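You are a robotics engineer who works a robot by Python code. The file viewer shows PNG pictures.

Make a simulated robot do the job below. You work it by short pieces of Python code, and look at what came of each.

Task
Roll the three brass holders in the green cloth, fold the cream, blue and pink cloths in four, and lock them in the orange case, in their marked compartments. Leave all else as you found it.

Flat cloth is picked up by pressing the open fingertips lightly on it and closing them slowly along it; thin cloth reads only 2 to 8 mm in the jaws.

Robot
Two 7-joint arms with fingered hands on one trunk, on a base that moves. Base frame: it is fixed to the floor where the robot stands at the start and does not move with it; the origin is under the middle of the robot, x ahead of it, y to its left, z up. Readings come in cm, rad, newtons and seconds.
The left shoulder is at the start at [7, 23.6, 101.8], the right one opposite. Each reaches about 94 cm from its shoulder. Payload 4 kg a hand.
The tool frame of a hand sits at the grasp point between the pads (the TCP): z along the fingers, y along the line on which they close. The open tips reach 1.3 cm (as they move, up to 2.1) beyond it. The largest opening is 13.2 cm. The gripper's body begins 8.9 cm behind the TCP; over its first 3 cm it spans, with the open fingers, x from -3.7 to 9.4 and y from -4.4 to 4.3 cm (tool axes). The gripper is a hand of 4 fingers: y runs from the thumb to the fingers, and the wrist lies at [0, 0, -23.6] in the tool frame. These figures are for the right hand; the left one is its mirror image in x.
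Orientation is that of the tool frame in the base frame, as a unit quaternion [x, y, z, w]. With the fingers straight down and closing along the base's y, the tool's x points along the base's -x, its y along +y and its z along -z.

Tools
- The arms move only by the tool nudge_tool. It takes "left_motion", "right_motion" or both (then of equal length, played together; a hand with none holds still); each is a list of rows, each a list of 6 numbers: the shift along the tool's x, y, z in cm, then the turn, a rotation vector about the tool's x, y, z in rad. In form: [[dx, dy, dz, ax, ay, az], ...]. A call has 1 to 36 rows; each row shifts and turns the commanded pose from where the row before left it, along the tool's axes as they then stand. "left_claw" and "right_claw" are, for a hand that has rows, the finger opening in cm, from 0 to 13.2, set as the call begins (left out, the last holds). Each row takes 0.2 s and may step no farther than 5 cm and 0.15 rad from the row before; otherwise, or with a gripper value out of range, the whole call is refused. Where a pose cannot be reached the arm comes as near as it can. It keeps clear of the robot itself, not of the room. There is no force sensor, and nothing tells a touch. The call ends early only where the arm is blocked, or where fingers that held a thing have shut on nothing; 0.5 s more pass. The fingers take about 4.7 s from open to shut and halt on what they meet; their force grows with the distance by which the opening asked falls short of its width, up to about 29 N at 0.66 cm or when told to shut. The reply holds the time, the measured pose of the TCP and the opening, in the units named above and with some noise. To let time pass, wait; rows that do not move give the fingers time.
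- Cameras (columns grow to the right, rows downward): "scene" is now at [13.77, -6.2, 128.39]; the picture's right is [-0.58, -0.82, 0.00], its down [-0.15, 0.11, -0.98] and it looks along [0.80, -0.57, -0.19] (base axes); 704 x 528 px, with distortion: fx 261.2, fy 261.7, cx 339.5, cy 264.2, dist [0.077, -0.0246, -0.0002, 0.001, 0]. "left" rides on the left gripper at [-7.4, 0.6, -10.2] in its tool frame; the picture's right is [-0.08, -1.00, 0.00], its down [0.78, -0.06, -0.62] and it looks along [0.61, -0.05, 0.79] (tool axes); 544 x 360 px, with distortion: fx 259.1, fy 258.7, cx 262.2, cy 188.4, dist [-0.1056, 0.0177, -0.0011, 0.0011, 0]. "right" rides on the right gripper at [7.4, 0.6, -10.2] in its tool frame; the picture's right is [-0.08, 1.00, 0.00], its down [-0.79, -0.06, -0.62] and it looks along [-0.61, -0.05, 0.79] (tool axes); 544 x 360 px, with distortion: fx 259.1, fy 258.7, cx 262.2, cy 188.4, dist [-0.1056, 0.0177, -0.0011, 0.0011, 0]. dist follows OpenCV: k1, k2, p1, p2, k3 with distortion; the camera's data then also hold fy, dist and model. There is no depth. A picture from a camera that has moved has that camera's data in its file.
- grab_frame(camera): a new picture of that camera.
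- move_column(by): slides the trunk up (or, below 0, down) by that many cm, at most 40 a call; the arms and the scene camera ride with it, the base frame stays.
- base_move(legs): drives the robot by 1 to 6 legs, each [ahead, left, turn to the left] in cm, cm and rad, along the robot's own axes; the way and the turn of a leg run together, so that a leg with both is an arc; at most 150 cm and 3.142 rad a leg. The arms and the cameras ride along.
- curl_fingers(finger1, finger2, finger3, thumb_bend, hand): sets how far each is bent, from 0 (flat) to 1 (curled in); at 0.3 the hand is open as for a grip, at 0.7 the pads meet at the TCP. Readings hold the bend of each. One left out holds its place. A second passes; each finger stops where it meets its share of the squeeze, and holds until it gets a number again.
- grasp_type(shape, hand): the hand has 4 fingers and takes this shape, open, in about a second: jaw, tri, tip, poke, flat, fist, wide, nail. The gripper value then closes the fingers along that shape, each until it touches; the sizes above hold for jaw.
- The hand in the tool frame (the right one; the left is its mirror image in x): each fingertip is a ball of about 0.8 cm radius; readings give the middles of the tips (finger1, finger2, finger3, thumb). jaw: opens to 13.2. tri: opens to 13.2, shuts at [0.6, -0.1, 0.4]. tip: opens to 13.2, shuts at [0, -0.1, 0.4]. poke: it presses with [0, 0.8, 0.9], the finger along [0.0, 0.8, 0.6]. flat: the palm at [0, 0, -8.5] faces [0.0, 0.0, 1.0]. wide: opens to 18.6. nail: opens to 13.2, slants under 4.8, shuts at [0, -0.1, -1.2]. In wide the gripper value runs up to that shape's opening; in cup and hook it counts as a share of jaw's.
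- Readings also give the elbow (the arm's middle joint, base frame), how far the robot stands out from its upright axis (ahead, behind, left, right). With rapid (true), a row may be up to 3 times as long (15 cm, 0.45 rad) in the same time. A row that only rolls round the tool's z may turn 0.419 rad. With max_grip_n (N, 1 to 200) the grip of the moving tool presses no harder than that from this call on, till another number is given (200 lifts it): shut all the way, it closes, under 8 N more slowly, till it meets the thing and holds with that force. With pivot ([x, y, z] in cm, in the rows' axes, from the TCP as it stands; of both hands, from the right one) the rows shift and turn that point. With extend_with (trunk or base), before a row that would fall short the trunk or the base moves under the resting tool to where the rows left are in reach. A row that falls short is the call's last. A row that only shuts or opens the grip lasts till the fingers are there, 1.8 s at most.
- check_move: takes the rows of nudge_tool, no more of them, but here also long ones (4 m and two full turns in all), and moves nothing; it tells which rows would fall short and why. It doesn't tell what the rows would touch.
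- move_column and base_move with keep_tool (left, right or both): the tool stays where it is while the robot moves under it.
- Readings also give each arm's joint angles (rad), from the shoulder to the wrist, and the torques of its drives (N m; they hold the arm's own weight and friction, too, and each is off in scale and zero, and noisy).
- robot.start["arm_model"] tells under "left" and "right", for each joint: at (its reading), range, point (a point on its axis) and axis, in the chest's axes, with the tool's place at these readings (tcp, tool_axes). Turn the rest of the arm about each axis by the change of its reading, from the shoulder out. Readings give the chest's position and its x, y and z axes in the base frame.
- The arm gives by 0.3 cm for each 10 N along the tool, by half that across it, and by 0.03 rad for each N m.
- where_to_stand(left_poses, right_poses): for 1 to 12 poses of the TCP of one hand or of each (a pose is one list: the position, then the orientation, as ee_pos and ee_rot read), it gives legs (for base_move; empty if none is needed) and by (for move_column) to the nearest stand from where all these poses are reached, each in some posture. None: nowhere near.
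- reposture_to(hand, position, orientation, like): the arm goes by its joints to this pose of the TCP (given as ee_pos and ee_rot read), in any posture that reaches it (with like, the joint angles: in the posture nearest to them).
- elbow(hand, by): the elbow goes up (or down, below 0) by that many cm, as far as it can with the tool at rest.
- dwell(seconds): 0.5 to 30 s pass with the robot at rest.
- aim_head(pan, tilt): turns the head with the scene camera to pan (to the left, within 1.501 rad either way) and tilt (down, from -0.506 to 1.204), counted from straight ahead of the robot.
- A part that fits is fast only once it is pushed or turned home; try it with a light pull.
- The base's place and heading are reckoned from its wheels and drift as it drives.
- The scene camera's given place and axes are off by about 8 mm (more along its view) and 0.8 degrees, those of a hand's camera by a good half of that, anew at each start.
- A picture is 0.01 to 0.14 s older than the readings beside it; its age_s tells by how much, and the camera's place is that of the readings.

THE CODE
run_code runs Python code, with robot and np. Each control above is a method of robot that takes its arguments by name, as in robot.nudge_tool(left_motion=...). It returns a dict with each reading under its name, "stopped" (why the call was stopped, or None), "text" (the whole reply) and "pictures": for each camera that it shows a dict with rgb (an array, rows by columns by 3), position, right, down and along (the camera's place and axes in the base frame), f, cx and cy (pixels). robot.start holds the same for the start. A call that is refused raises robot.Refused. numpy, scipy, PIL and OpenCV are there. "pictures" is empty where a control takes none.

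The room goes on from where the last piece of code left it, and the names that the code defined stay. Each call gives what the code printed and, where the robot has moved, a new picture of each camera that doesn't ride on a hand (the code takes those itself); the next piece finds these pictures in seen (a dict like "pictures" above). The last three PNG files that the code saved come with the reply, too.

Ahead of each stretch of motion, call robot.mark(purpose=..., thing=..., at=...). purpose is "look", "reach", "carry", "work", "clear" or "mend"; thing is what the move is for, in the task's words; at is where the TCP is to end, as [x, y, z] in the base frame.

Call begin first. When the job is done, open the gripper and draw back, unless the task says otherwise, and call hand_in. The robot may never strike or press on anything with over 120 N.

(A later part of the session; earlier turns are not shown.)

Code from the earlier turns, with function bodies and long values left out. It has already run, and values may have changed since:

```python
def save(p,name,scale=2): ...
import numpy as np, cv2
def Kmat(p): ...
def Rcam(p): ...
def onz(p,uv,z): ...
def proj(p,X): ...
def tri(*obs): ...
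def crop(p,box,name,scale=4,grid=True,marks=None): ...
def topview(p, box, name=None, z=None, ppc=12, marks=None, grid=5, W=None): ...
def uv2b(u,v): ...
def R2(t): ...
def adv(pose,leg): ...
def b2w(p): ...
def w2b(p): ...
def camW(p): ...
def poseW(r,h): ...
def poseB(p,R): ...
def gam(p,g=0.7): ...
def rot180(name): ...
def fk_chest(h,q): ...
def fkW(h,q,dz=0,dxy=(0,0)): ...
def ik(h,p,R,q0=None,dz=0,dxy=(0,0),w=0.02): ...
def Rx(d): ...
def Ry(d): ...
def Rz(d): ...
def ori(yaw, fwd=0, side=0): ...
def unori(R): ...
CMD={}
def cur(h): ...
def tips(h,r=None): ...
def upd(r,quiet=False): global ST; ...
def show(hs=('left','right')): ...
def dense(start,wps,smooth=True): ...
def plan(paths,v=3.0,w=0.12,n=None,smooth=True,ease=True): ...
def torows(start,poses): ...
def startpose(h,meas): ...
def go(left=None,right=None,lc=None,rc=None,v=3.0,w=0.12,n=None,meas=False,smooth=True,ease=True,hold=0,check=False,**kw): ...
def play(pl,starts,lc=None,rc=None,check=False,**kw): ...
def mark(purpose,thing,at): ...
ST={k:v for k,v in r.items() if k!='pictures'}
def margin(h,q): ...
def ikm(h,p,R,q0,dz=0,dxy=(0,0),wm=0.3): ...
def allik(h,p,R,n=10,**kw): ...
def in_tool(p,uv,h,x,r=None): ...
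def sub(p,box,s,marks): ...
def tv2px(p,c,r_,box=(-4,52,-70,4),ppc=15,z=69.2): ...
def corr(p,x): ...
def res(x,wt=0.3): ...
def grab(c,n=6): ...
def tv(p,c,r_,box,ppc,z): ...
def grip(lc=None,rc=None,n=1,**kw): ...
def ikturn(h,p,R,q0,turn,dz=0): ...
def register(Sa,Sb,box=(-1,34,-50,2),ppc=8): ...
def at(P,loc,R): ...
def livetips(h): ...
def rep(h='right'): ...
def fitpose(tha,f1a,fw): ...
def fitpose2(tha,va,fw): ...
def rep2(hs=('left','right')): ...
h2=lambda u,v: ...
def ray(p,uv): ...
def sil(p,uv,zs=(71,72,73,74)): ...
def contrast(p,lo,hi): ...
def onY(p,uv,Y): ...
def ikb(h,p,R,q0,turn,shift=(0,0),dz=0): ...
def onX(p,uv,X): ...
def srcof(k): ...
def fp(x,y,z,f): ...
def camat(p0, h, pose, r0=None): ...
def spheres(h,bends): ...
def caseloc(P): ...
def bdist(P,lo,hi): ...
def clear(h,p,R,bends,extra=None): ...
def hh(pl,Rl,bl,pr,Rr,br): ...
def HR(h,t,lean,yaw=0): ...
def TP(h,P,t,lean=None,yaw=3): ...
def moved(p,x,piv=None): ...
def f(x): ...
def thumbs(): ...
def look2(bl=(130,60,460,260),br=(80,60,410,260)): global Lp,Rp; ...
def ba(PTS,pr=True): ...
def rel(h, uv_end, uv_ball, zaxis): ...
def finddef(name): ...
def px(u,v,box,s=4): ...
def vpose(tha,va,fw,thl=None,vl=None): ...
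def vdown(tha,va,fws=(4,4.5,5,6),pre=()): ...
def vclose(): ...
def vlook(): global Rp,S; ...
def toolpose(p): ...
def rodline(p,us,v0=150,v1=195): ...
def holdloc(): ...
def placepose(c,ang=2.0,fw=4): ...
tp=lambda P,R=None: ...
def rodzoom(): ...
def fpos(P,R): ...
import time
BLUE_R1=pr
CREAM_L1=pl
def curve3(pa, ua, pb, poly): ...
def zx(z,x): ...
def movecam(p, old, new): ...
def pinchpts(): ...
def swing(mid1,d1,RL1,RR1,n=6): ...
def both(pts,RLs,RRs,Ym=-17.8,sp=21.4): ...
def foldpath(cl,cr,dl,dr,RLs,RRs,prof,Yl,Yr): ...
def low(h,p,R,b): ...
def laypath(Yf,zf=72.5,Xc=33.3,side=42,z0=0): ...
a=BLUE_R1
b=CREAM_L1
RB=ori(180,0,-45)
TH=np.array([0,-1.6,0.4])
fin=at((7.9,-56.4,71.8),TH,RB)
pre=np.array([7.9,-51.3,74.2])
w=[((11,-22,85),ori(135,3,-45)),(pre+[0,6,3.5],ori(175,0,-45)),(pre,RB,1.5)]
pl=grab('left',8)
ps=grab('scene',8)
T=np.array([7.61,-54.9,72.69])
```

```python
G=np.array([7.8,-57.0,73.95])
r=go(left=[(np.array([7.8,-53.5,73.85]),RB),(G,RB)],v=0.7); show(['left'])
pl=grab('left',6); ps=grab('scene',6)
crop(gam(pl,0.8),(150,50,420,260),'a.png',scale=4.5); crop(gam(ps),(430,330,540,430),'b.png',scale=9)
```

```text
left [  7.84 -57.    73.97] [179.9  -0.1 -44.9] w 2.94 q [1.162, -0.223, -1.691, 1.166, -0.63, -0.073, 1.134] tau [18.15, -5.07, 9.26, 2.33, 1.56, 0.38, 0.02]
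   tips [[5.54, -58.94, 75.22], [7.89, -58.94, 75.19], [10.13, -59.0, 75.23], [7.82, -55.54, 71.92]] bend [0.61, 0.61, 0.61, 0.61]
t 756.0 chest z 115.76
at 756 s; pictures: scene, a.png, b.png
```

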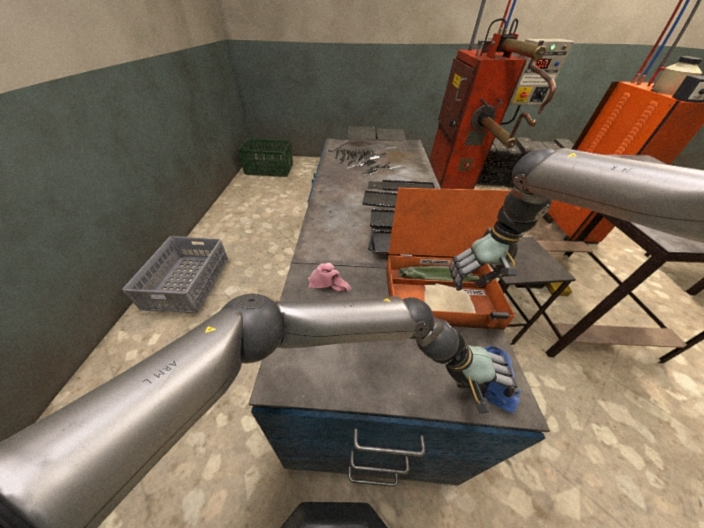

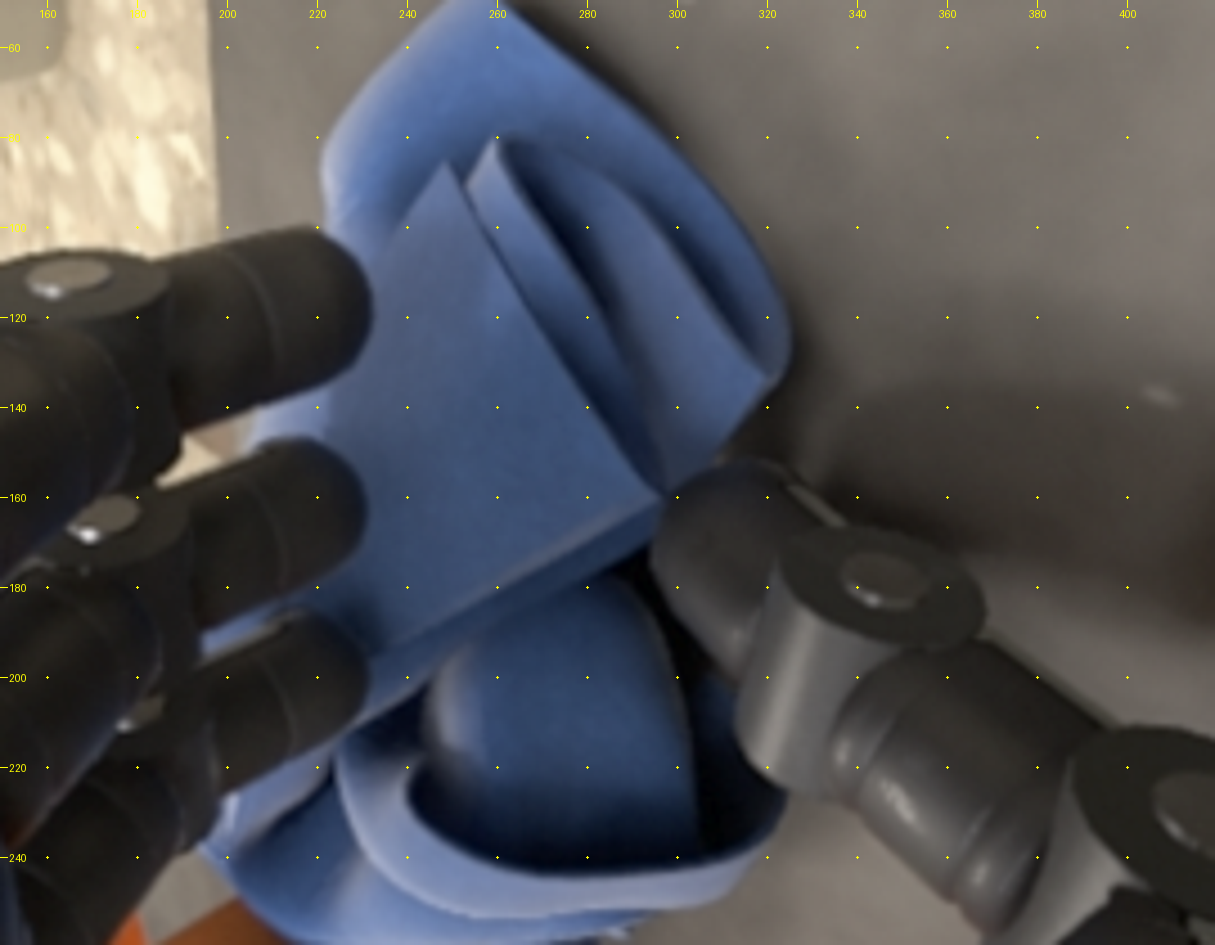

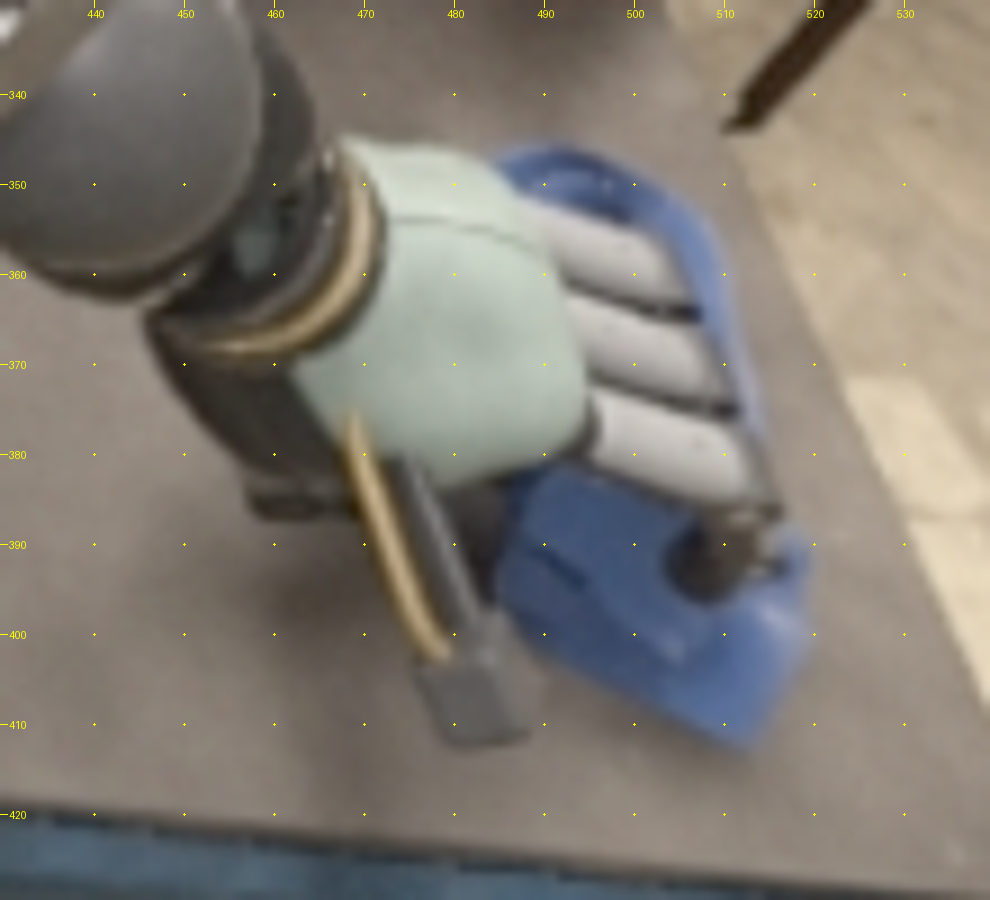

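```python
crop(contrast(pl,0,110),(255,125,335,205),'a.png',scale=12)
crop(contrast(ps,0,110),(475,375,520,415),'b.png',scale=20)
P,R=cur('left')
for X in (7.0,7.4,7.8,8.2): 
    q=onX(pl,(297,160),X); print(q,(q-tips('left')[3]).round(2),proj(ps,q).round(1))
print('thumb px',proj(pl,tips('left')[3]),proj(ps,tips('left')[3]),proj(ps,tips('left')[0]))
```

```text
[  7.   -55.96  72.87] [-0.82 -0.43  0.96] [[488.5 388.5]]
[  7.4  -56.35  72.29] [-0.42 -0.81  0.38] [[488.7 388. ]]
[  7.8  -56.73  71.71] [-0.02 -1.2  -0.2 ] [[488.8 387.4]]
[  8.2  -57.12  71.13] [ 0.38 -1.58 -0.78] [[489.  386.8]]
thumb px [[313.09 171.84]] [[483.76 386.33]] [[509.52 392.71]]
at 756 s; pictures: a.png, b.png
```

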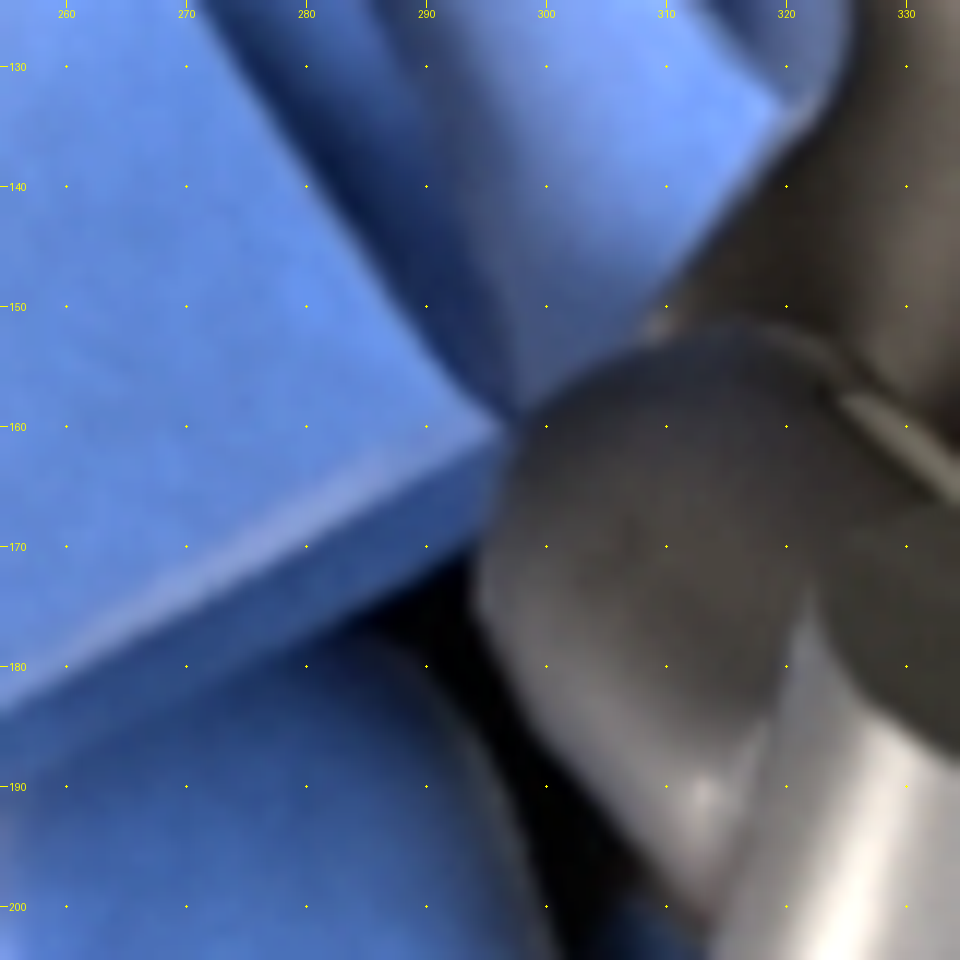

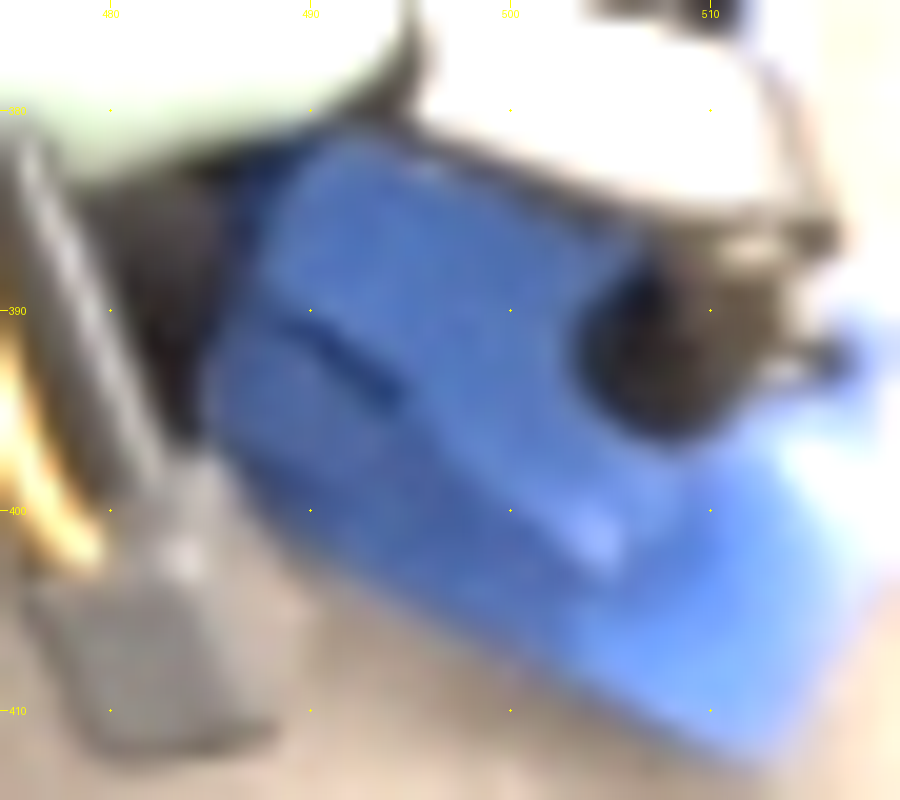

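```python
r=go(left=[(G+[-0.7,-0.2,0.0],RB)],n=2)
r=go(left=[(G+[-0.75,-0.9,-0.1],RB)],n=4,hold=4,lc=0,ease=False); show(['left'])
time.sleep(1)
pl=grab('left',3); ps=grab('scene',6)
crop(gam(pl,0.7),(150,50,420,260),'a.png',scale=4.5); crop(gam(ps),(430,330,540,430),'b.png',scale=9)
```

```text
left [  7.15 -57.91  73.92] [179.9  -0.1 -44.9] w 0.0 q [1.154, -0.246, -1.693, 1.154, -0.628, -0.086, 1.136] tau [18.53, -5.31, 8.91, 2.11, 1.55, 0.33, -0.02]
   tips [[4.82, -58.28, 73.56], [7.13, -59.01, 73.98], [9.46, -58.48, 73.68], [7.2, -57.56, 72.92]] bend [0.73, 0.69, 0.72, 0.7]
t 758.9 chest z 115.76
at 760 s; pictures: scene, a.png, b.png
```

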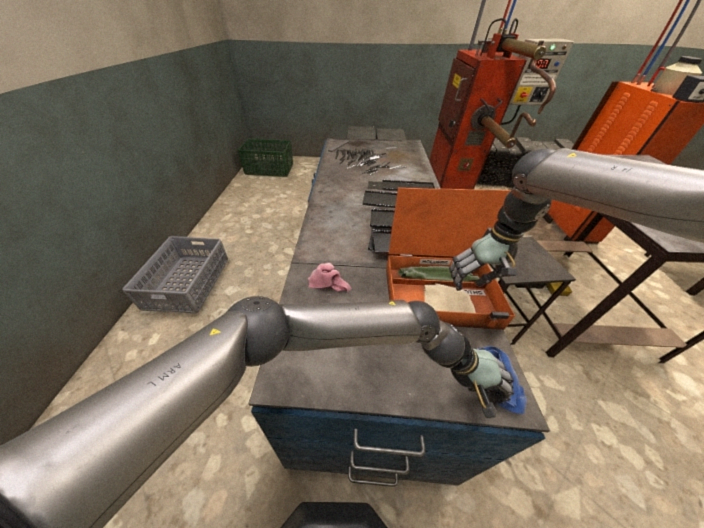

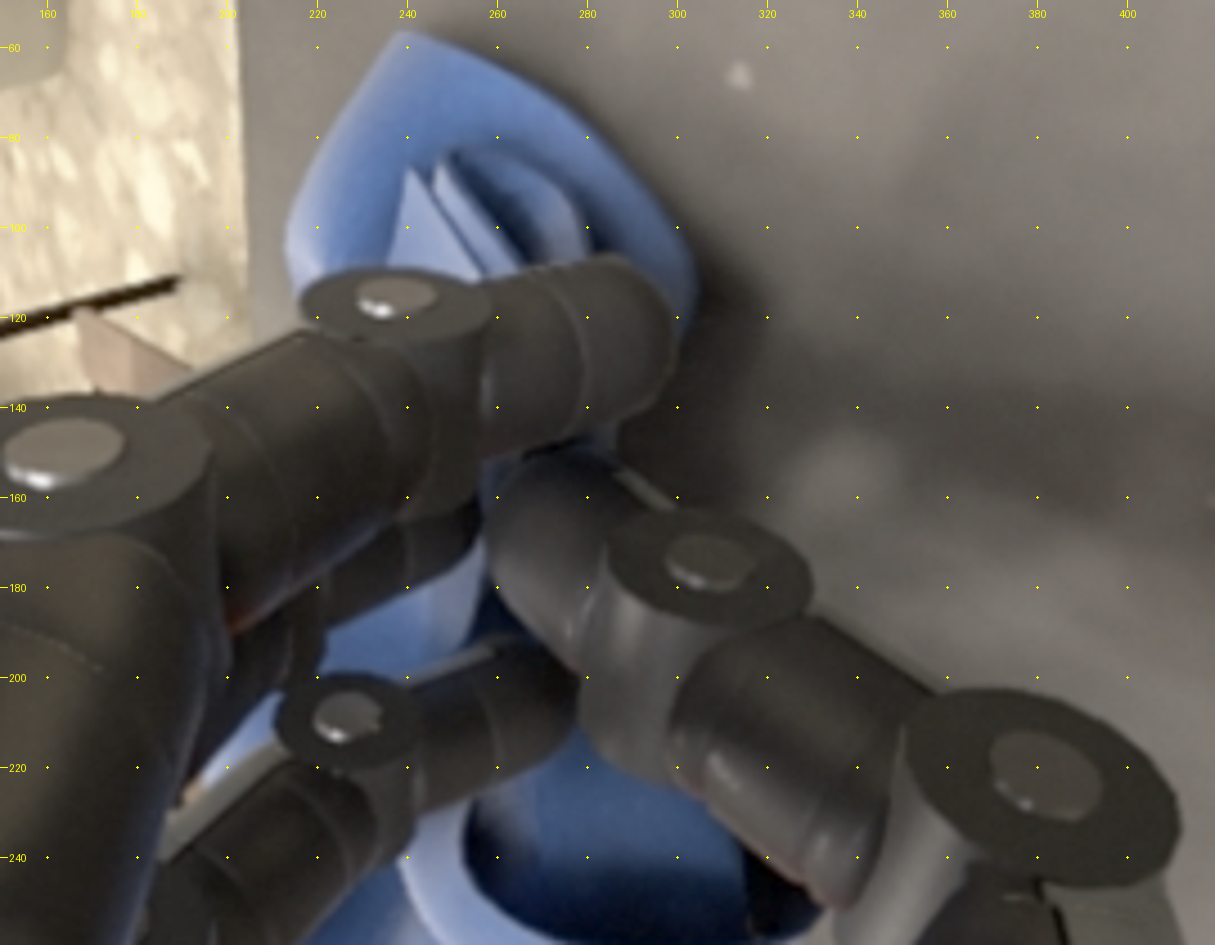

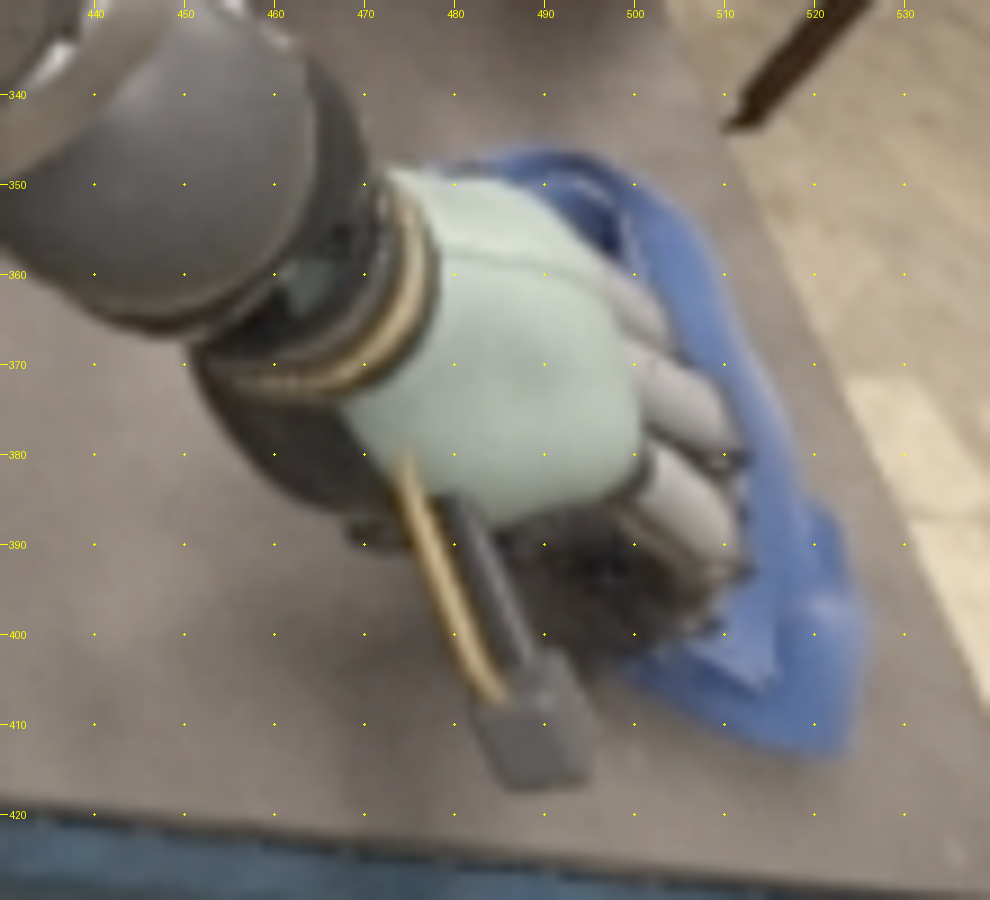

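```python
mark('carry','blue cloth',(15,-20,106))
P=CMD['left'][0]
r=go(left=[(P+[0.5,2.5,4.0],ori(178,0,-38))],v=1.0,hold=1); show(['left'])
pl=grab('left',3); ps=grab('scene',6)
crop(gam(pl,0.7),(150,20,420,260),'a.png',scale=4.5); crop(gam(ps),(430,330,540,430),'b.png',scale=9)
```

```text
left [  7.6  -55.43  77.95] [178.   -0.1 -38.1] w 0.0 q [1.288, -0.239, -1.653, 1.239, -0.805, -0.099, 1.244] tau [18.48, -4.13, 10.14, 1.61, 1.26, 0.28, 0.01]
   tips [[5.3, -55.06, 77.29], [7.52, -56.8, 78.06], [9.91, -55.39, 77.66], [7.65, -55.28, 77.41]] bend [0.75, 0.67, 0.74, 0.7]
t 761.1 chest z 115.86
at 761 s; pictures: scene, a.png, b.png
```

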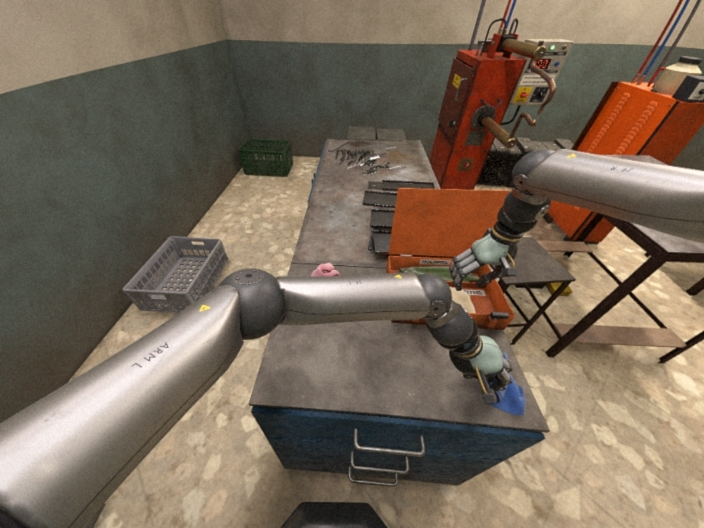

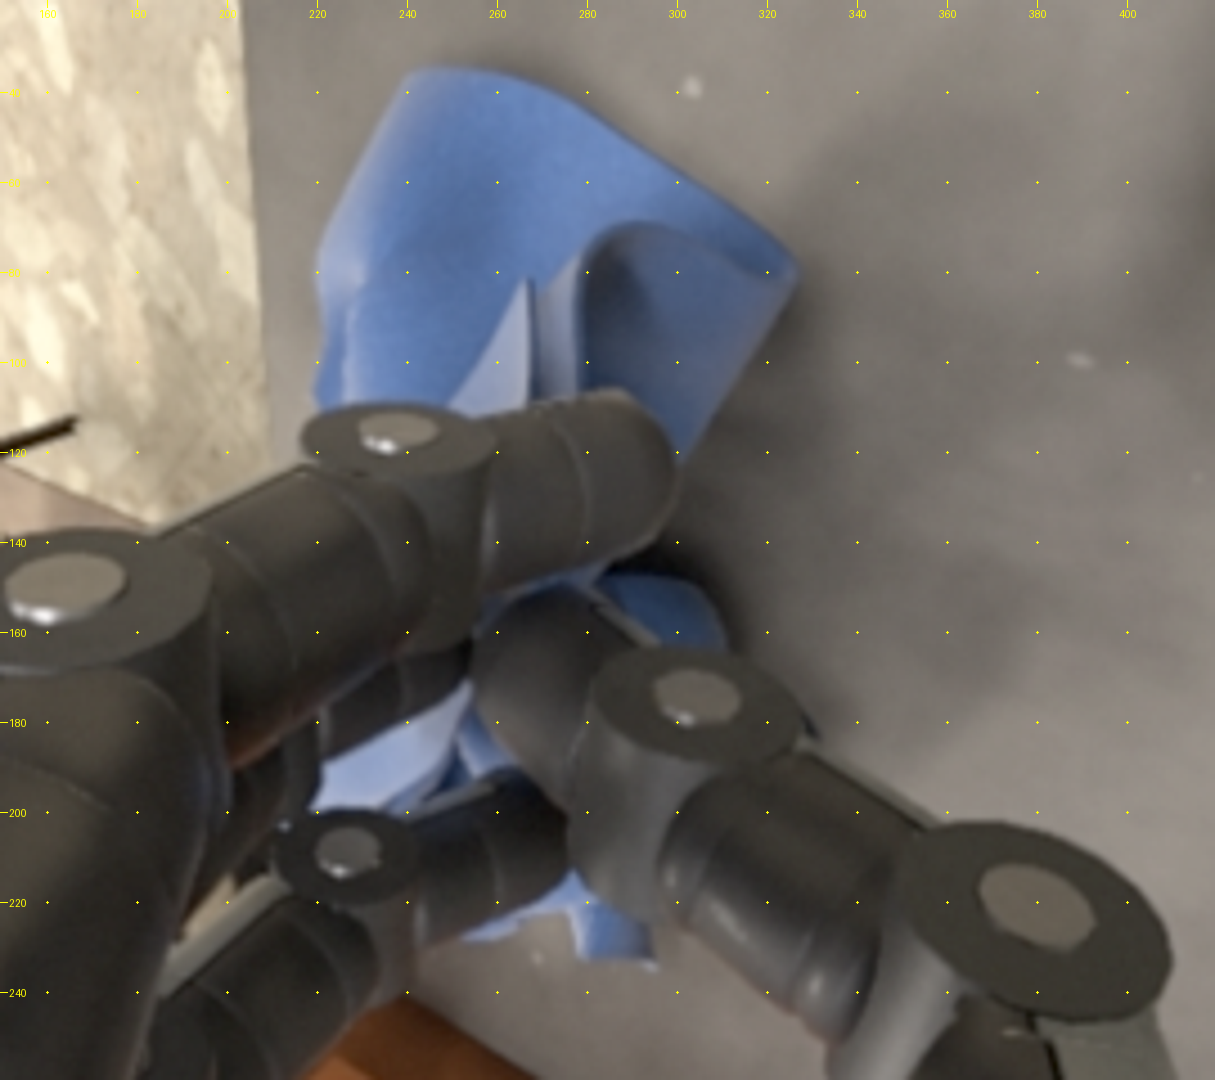

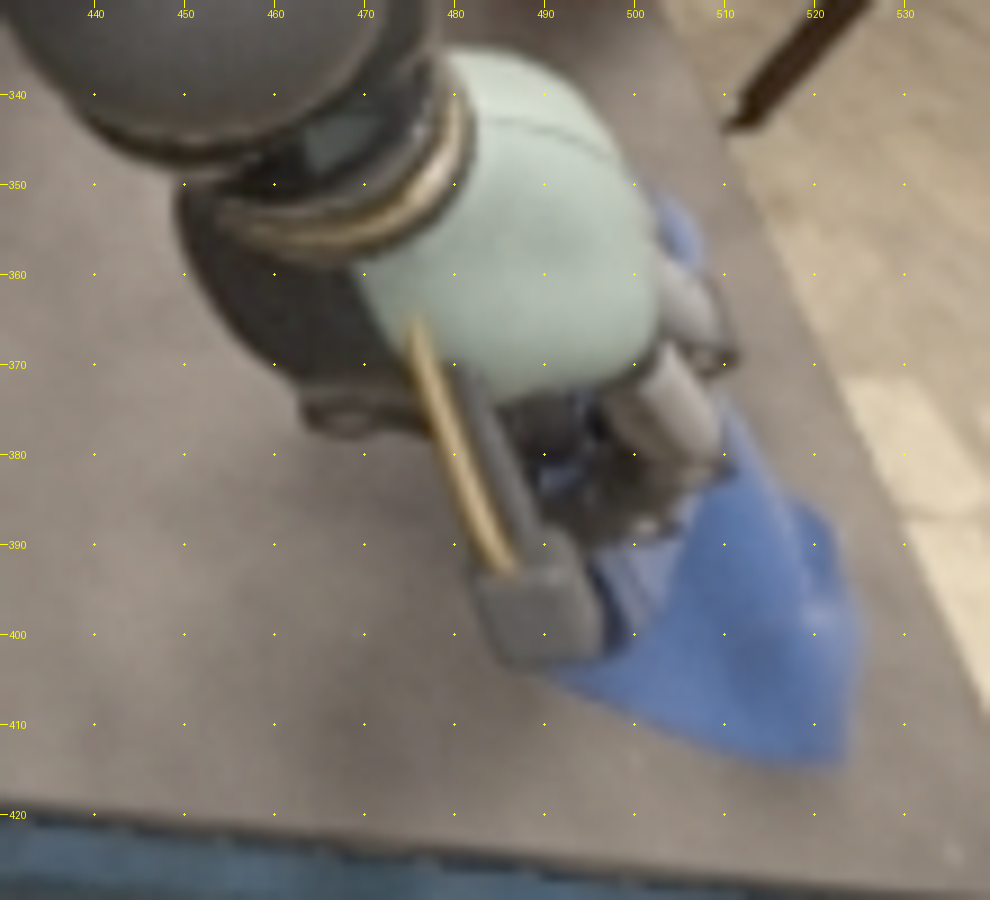

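```python
L=[((9,-48,85),ori(178,0,-28)),((12,-36,97),ori(176,0,-15)),((15,-25,105),ori(172,0,-8)),((16,-21,108),ori(170,0,-5))]
R_=[((29.5,-56,88),ori(10,0,8)),((25,-56,91),ori(35,0,30)),((19,-51,90),ori(68,0,60)),((16,-43,87.5),ori(90,0,78))]
print([hh(np.array(l[0],float),l[1],[.75,.7,.75,.7],np.array(r[0],float),r[1],[.55,.55,.55,.55]) for l,r in zip(L,R_)])
r=go(left=L,right=R_,v=2.2,check=True)
if 'every row' in r['text']:
    r=go(left=L,right=R_,v=2.2,rc=4.5,hold=4); show()
    time.sleep(3)
    pl=grab('left',2); ps=grab('scene',4); pr=grab('right',2)
    crop(gam(ps,0.6),(290,215,440,375),'a.png',scale=7); save(gam(pl,0.6),'b.png'); save(gam(pr,0.6),'c.png')
```

```text
[12.8, 16.4, 24.3, 25.8]
25 rows: every row is in reach
left fingertips at the last pose, as now bent (base frame): [[64.5, -32.3, 107.7], [67.3, -31.4, 107.4], [67.4, -28.7, 107.9], [65.9, -30.5, 107.7]]
right fingertips at the last pose, as now bent (base frame): [[84.6, -43.6, 85.2], [84.1, -43.4, 87.5], [83.7, -43.2, 89.7], [86.6, -37.9, 87.5]]
left [ 16.02 -21.04 108.08] [170.2   0.2  -4.6] w 0.0 q [2.358, 0.112, -2.004, 1.482, -1.218, 0.824, 1.133] tau [18.46, 4.08, 6.5, -5.77, 0.22, 0.07, 0.01]
   tips [[13.83, -20.07, 107.69], [15.79, -22.23, 107.41], [18.34, -21.17, 107.9], [16.13, -20.63, 107.71]] bend [0.75, 0.67, 0.74, 0.7]
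right [ 16.01 -43.07  87.58] [89.9  0.1 77.9] w 4.51 q [1.375, 1.253, -1.934, 1.632, -0.068, 1.038, -0.588] tau [14.27, 2.91, 8.86, 1.49, 1.21, 0.62, -0.12]
   tips [[12.89, -43.05, 85.24], [12.89, -42.53, 87.41], [12.88, -42.06, 89.69], [19.28, -42.7, 87.45]] bend [0.56, 0.56, 0.56, 0.57]
t 767.1 chest z 115.75
at 769 s; pictures: scene, a.png, b.png, c.png
```

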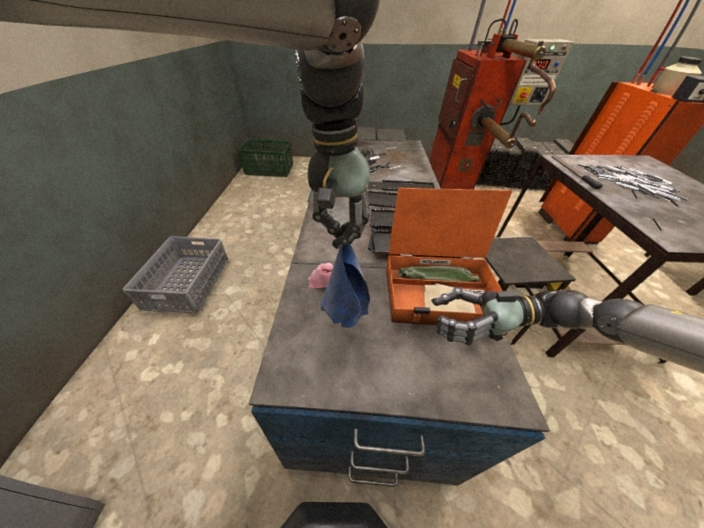

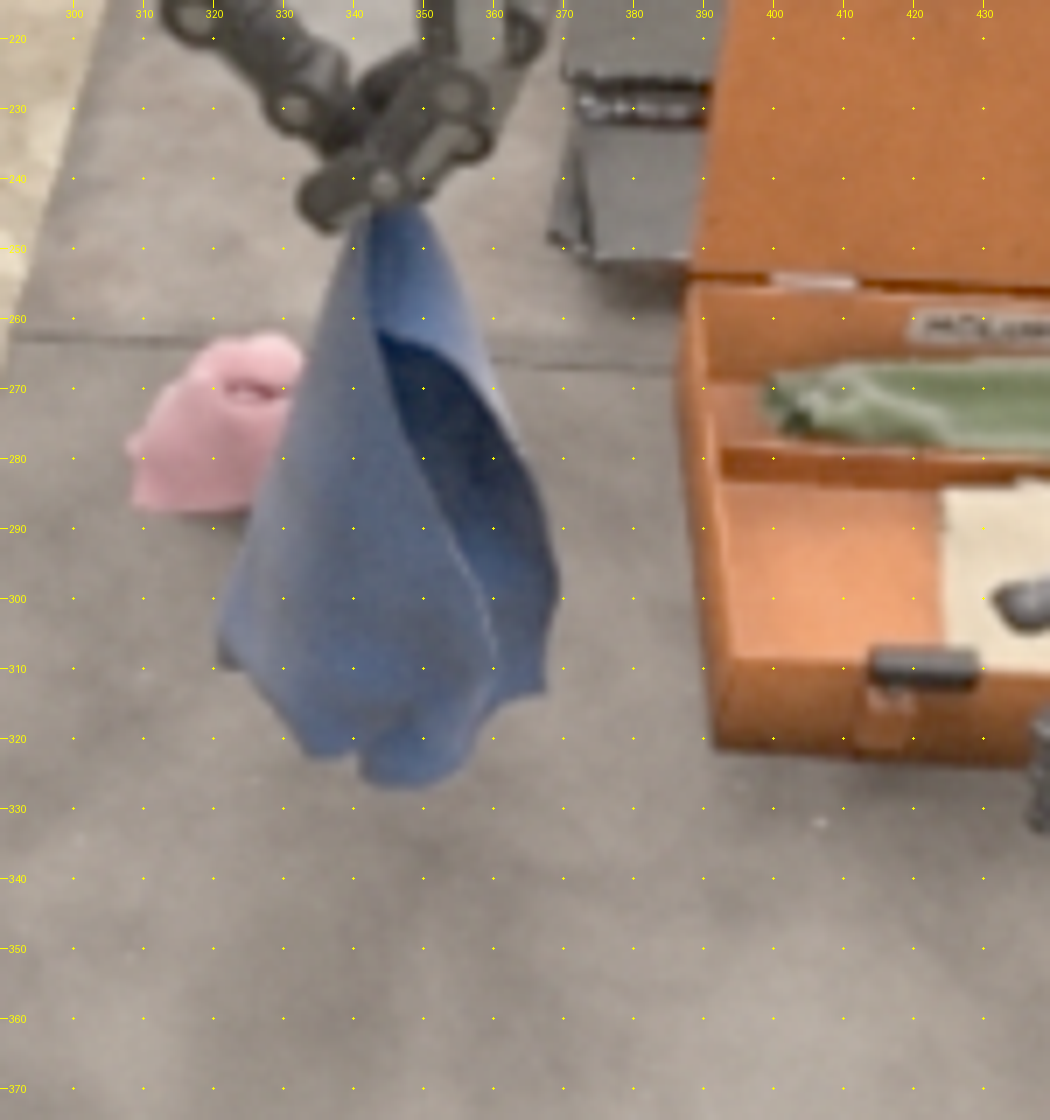

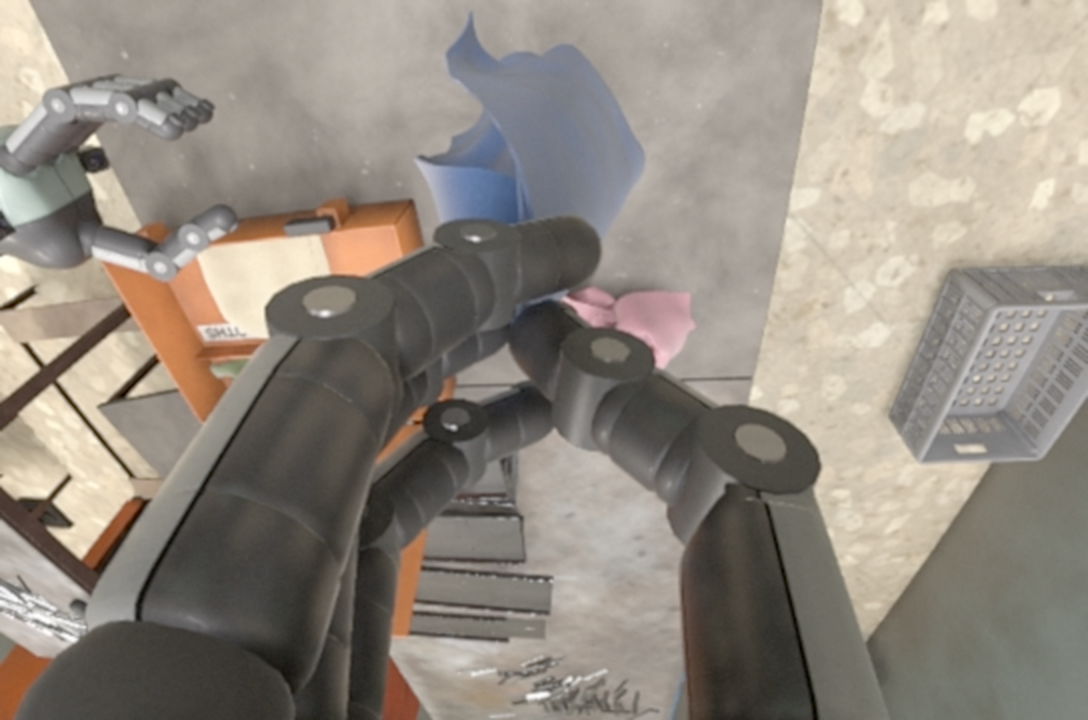

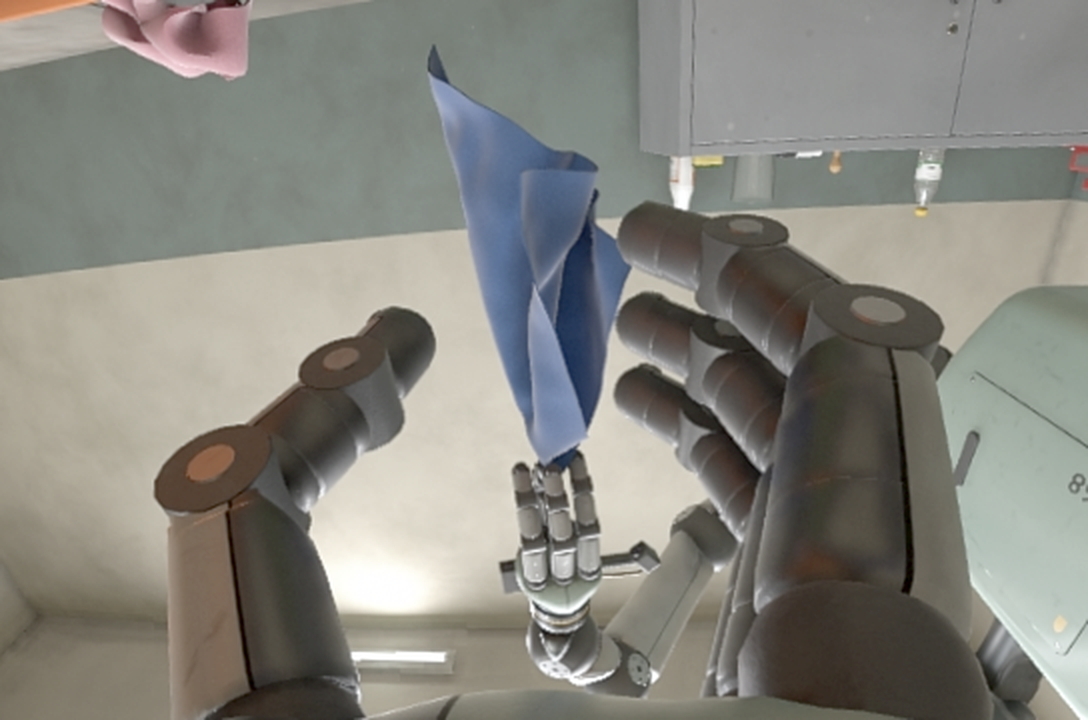

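```python
time.sleep(3)
pl=grab('left',6); ps=grab('scene',10); pr=grab('right',8)
crop(contrast(gam(ps,0.6),30,190),(310,225,380,335),'a.png',scale=10); crop(contrast(gam(pl,0.6),60,200),(195,0,335,125),'b.png',scale=8); crop(gam(pr,0.7),(205,15,325,245),'c.png',scale=5.5)
```

```text
at 769 s; pictures: a.png, b.png, c.png
```

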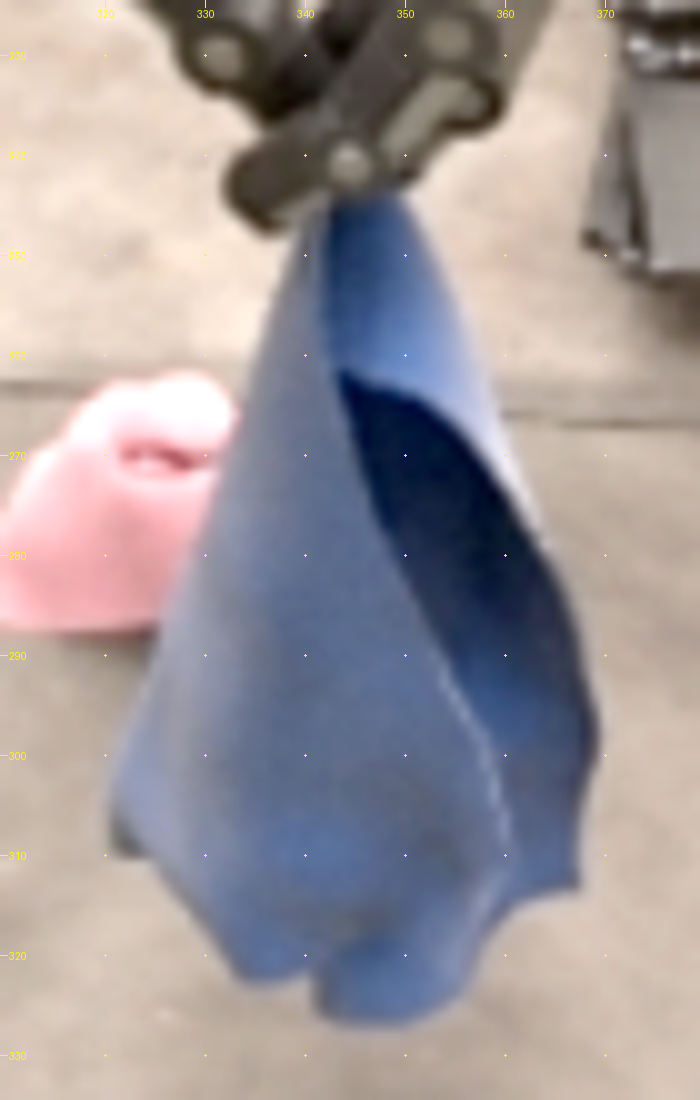

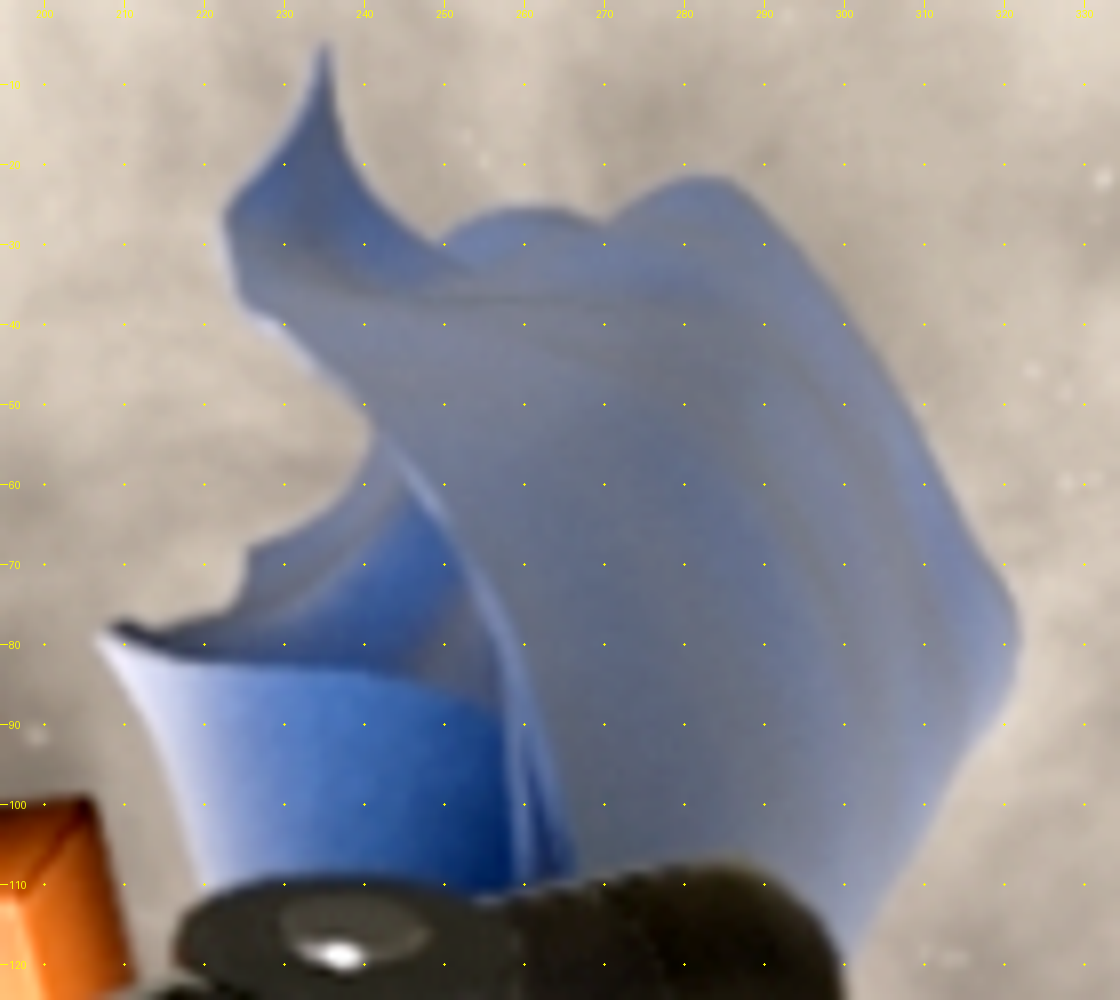

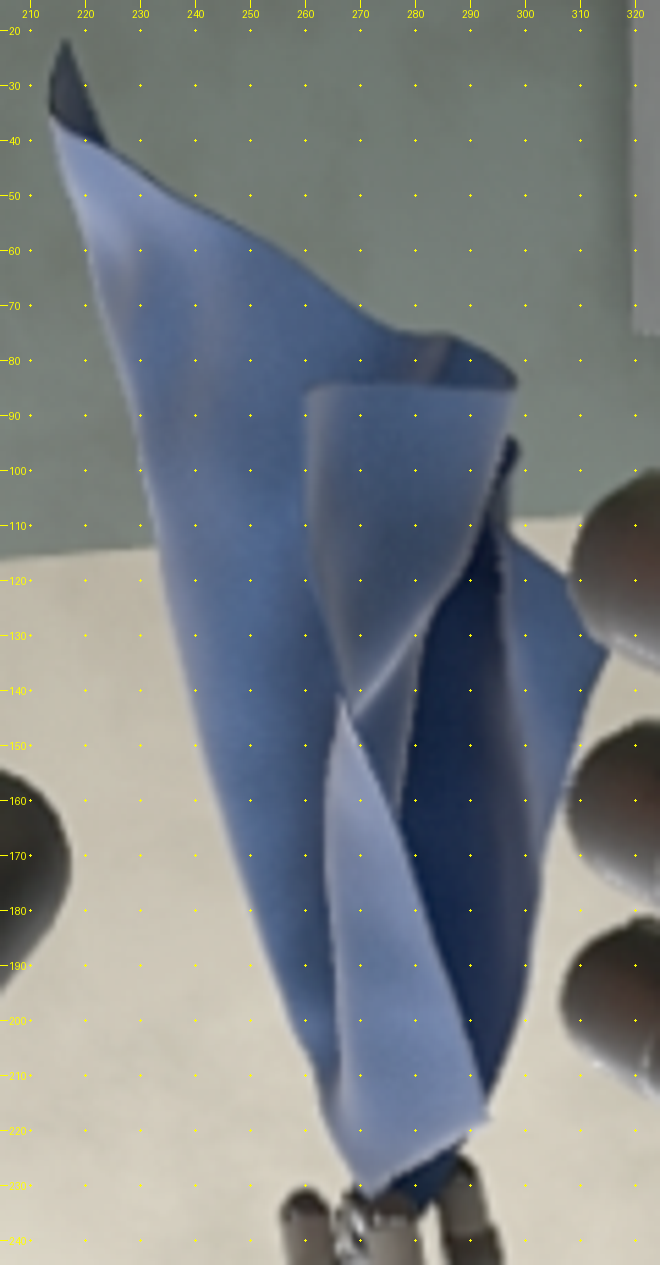

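```python
P=cur('left')[0]
def rp(n,*obs):
    X,e=tri(*obs); print(n,X,e,'d %.1f'%np.linalg.norm(X-P),'scene',proj(ps,X)[0].round(0),'left',proj(pl,X)[0].round(0),'right',proj(pr,X)[0].round(0)); return X
rp('b',(pr,(315,133)),(pl,(235,5)))
rp('bottom',(pr,(216.5,21)),(ps,(321,309)))
rp('bottom2',(pr,(216.5,21)),(pl,(322,78)))
rp('top',(pr,(293.5,218)),(ps,(343,261.5)))
rp('loop',(pr,(267,141)),(pl,(206.5,79)))
rp('c',(pr,(260,85)),(ps,(367.5,313.5)))
rp('c2',(pr,(298,85)),(ps,(367.5,313.5)))
rp('c3',(pr,(260,85)),(pl,(225.5,68)))
```

```text
b [  9.75 -24.38  90.86] [4.3, 6.3] d 18.6 scene [355. 322.] left [237.  11.] right [319. 133.]
bottom [ 22.1  -15.11  76.95] [3.0, 1.5] d 32.3 scene [321. 310.] left [321.  92.] right [214.  23.]
bottom2 [ 20.96 -15.03  76.52] [6.3, 5.8] d 32.5 scene [320. 315.] left [321.  84.] right [222.  19.]
top [ 12.9  -21.43 104.48] [0.3, 0.3] d 4.8 scene [343. 261.] left [257.  85.] right [294. 218.]
loop [ 15.86 -28.68  90.16] [0.9, 0.9] d 19.5 scene [375. 302.] left [207.  80.] right [268. 141.]
c [ 16.34 -27.36  84.78] [1.0, 0.4] d 24.1 scene [367. 314.] left [229.  71.] right [259.  86.]
c2 [ 13.71 -27.27  85.91] [15.7, 6.9] d 23.1 scene [367. 320.] left [224.  50.] right [286.  95.]
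c3 [ 16.1  -27.74  84.66] [1.6, 1.3] d 24.4 scene [369. 315.] left [226.  69.] right [261.  85.]
at 769 s; pictures: none, as the robot has not moved
```

```python
b=np.array([9.75,-24.4,90.86])
for u in [(311,128),(305,120),(298,111)]: print('h2',curve3(pr,u,pl,[(235,5),(236,13),(240,23),(248,30)]),curve3(pr,u,pl,[(235,5),(232,15),(222.5,26),(225,37)]))
for u in [(312,141),(308,152),(303,168)]: print('h1',curve3(pr,u,pl,[(235,5),(236,13),(240,23),(248,30)]),curve3(pr,u,pl,[(235,5),(232,15),(222.5,26),(225,37),(240,50)]))
qR=np.array(ST['right_joint angles'])
for az in (0,15,30,45):
    z=np.array([np.cos(np.radians(az)),np.sin(np.radians(az)),-0.15]); R=zx(z,(0,0,-1))
    for d in (0,7):
        q,e=ikm('right',b-R[:,2]*d,R,qR); print(az,d,'e%.1f m%.2f'%(e,margin('right',q)),q.round(2))
```

```text
h2 (array([ 10.73, -24.34,  90.2 ]), 0.0) (array([ 11.01, -26.14,  89.76]), 0.1)
h2 (array([ 11.38, -23.94,  89.29]), 0.1) (array([ 11.69, -26.3 ,  88.79]), 0.1)
h2 (array([ 12.17, -23.84,  88.2 ]), 5.6) (array([ 12.45, -26.48,  87.74]), 3.3)
h1 (array([ 10.58, -24.07,  91.88]), 0.1) (array([ 10.85, -25.8 ,  91.37]), 0.2)
h1 (array([ 10.98, -23.39,  93.48]), 0.1) (array([ 11.26, -25.39,  92.8 ]), 0.3)
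h1 (array([ 11.57, -22.79,  95.87]), 8.0) (array([ 11.77, -24.47,  95.18]), 0.0)
0 0 e0.0 m0.22 [-0.33 -0.04 -0.98  2.29  1.05 -0.19 -2.21]
0 7 e0.0 m0.12 [-0.53 -0.01 -1.12  2.4   1.04  0.   -2.3 ]
15 0 e0.0 m0.10 [-0.25  0.26 -0.96  2.41  0.9  -0.43 -1.99]
15 7 e1.2 m0.02 [ 0.01  0.44 -1.51  2.49  1.45 -0.23 -2.05]
30 0 e0.0 m0.06 [ 0.12  0.74 -1.19  2.45  0.83 -0.56 -1.47]
30 7 e2.6 m0.02 [ 0.62  0.82 -2.06  2.49  1.45 -0.29 -1.5 ]
45 0 e0.0 m0.09 [ 0.72  1.06 -1.67  2.42  0.64 -0.43 -0.93]
45 7 e1.5 m0.02 [ 1.29  1.09 -2.55  2.49  1.07 -0.21 -0.97]
at 769 s; pictures: none, as the robot has not moved
```

```python
L=[((17,-21,107),ori(232,0,-3))]
RRg=zx((0.15,0.97,-0.12),(0,0,-1))
R_=[((15.5,-38.5,91),RRg)]
r=go(left=L,right=R_,w=0.09,check=True)
if 'every row' in r['text']:
    mark('reach','blue cloth',(17,-28,90))
    r=go(left=L,right=R_,w=0.09,hold=6); show()
time.sleep(3)
```

```text
14 rows: every row is in reach
left fingertips at the last pose, as now bent (base frame): [[67.2, -32.1, 106.8], [67.8, -29.2, 106.3], [65.4, -27.9, 106.8], [66.2, -30.0, 106.7]]
right fingertips at the last pose, as now bent (base frame): [[80.2, -40.7, 88.7], [79.9, -40.5, 91.0], [79.7, -40.4, 93.3], [83.4, -35.3, 91.0]]
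left [ 17.05 -21.11 107.05] [-128.2    0.1   -3. ] w 0.0 q [2.334, 0.068, -2.025, 1.429, -1.239, 0.819, 2.173] tau [19.51, 4.36, 6.73, -5.85, 0.17, 0.12, 0.01]
   tips [[15.13, -22.58, 106.82], [17.93, -21.9, 106.33], [18.25, -19.14, 106.75], [16.68, -20.89, 106.71]] bend [0.75, 0.66, 0.74, 0.7]
right [ 15.55 -38.48  91.09] [88.6  8.7 82.7] w 4.51 q [1.279, 1.321, -1.845, 1.855, 0.105, 0.782, -0.449] tau [11.58, 3.39, 9.03, 2.11, 1.66, 0.33, -0.08]
   tips [[12.49, -37.79, 88.77], [12.55, -37.46, 90.97], [12.58, -37.19, 93.29], [18.84, -38.59, 90.99]] bend [0.56, 0.56, 0.56, 0.57]
t 774.1 chest z 115.77
at 774 s; pictures: scene
```

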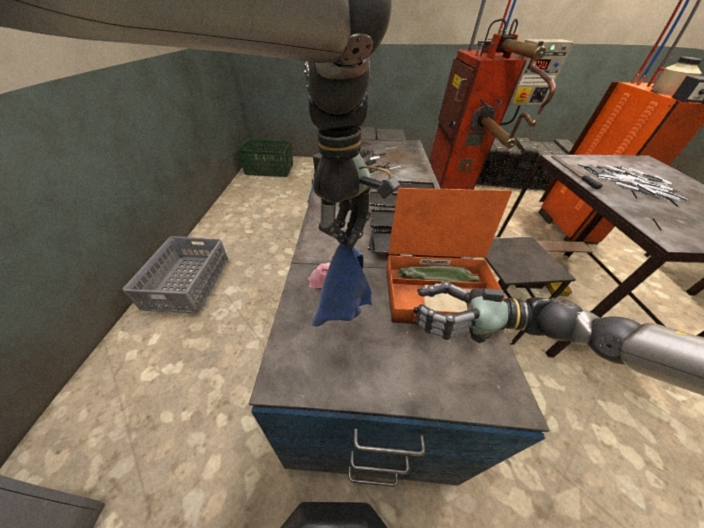

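```python
time.sleep(3)
pl=grab('left',4); ps=grab('scene',10); pr=grab('right',6)
crop(contrast(gam(ps,0.6),30,190),(310,225,410,345),'a.png',scale=10); crop(contrast(gam(pl,0.6),60,200),(160,0,340,135),'b.png',scale=7); crop(gam(pr,0.7),(195,0,345,245),'c.png',scale=5)
```

```text
at 775 s; pictures: a.png, b.png, c.png
```

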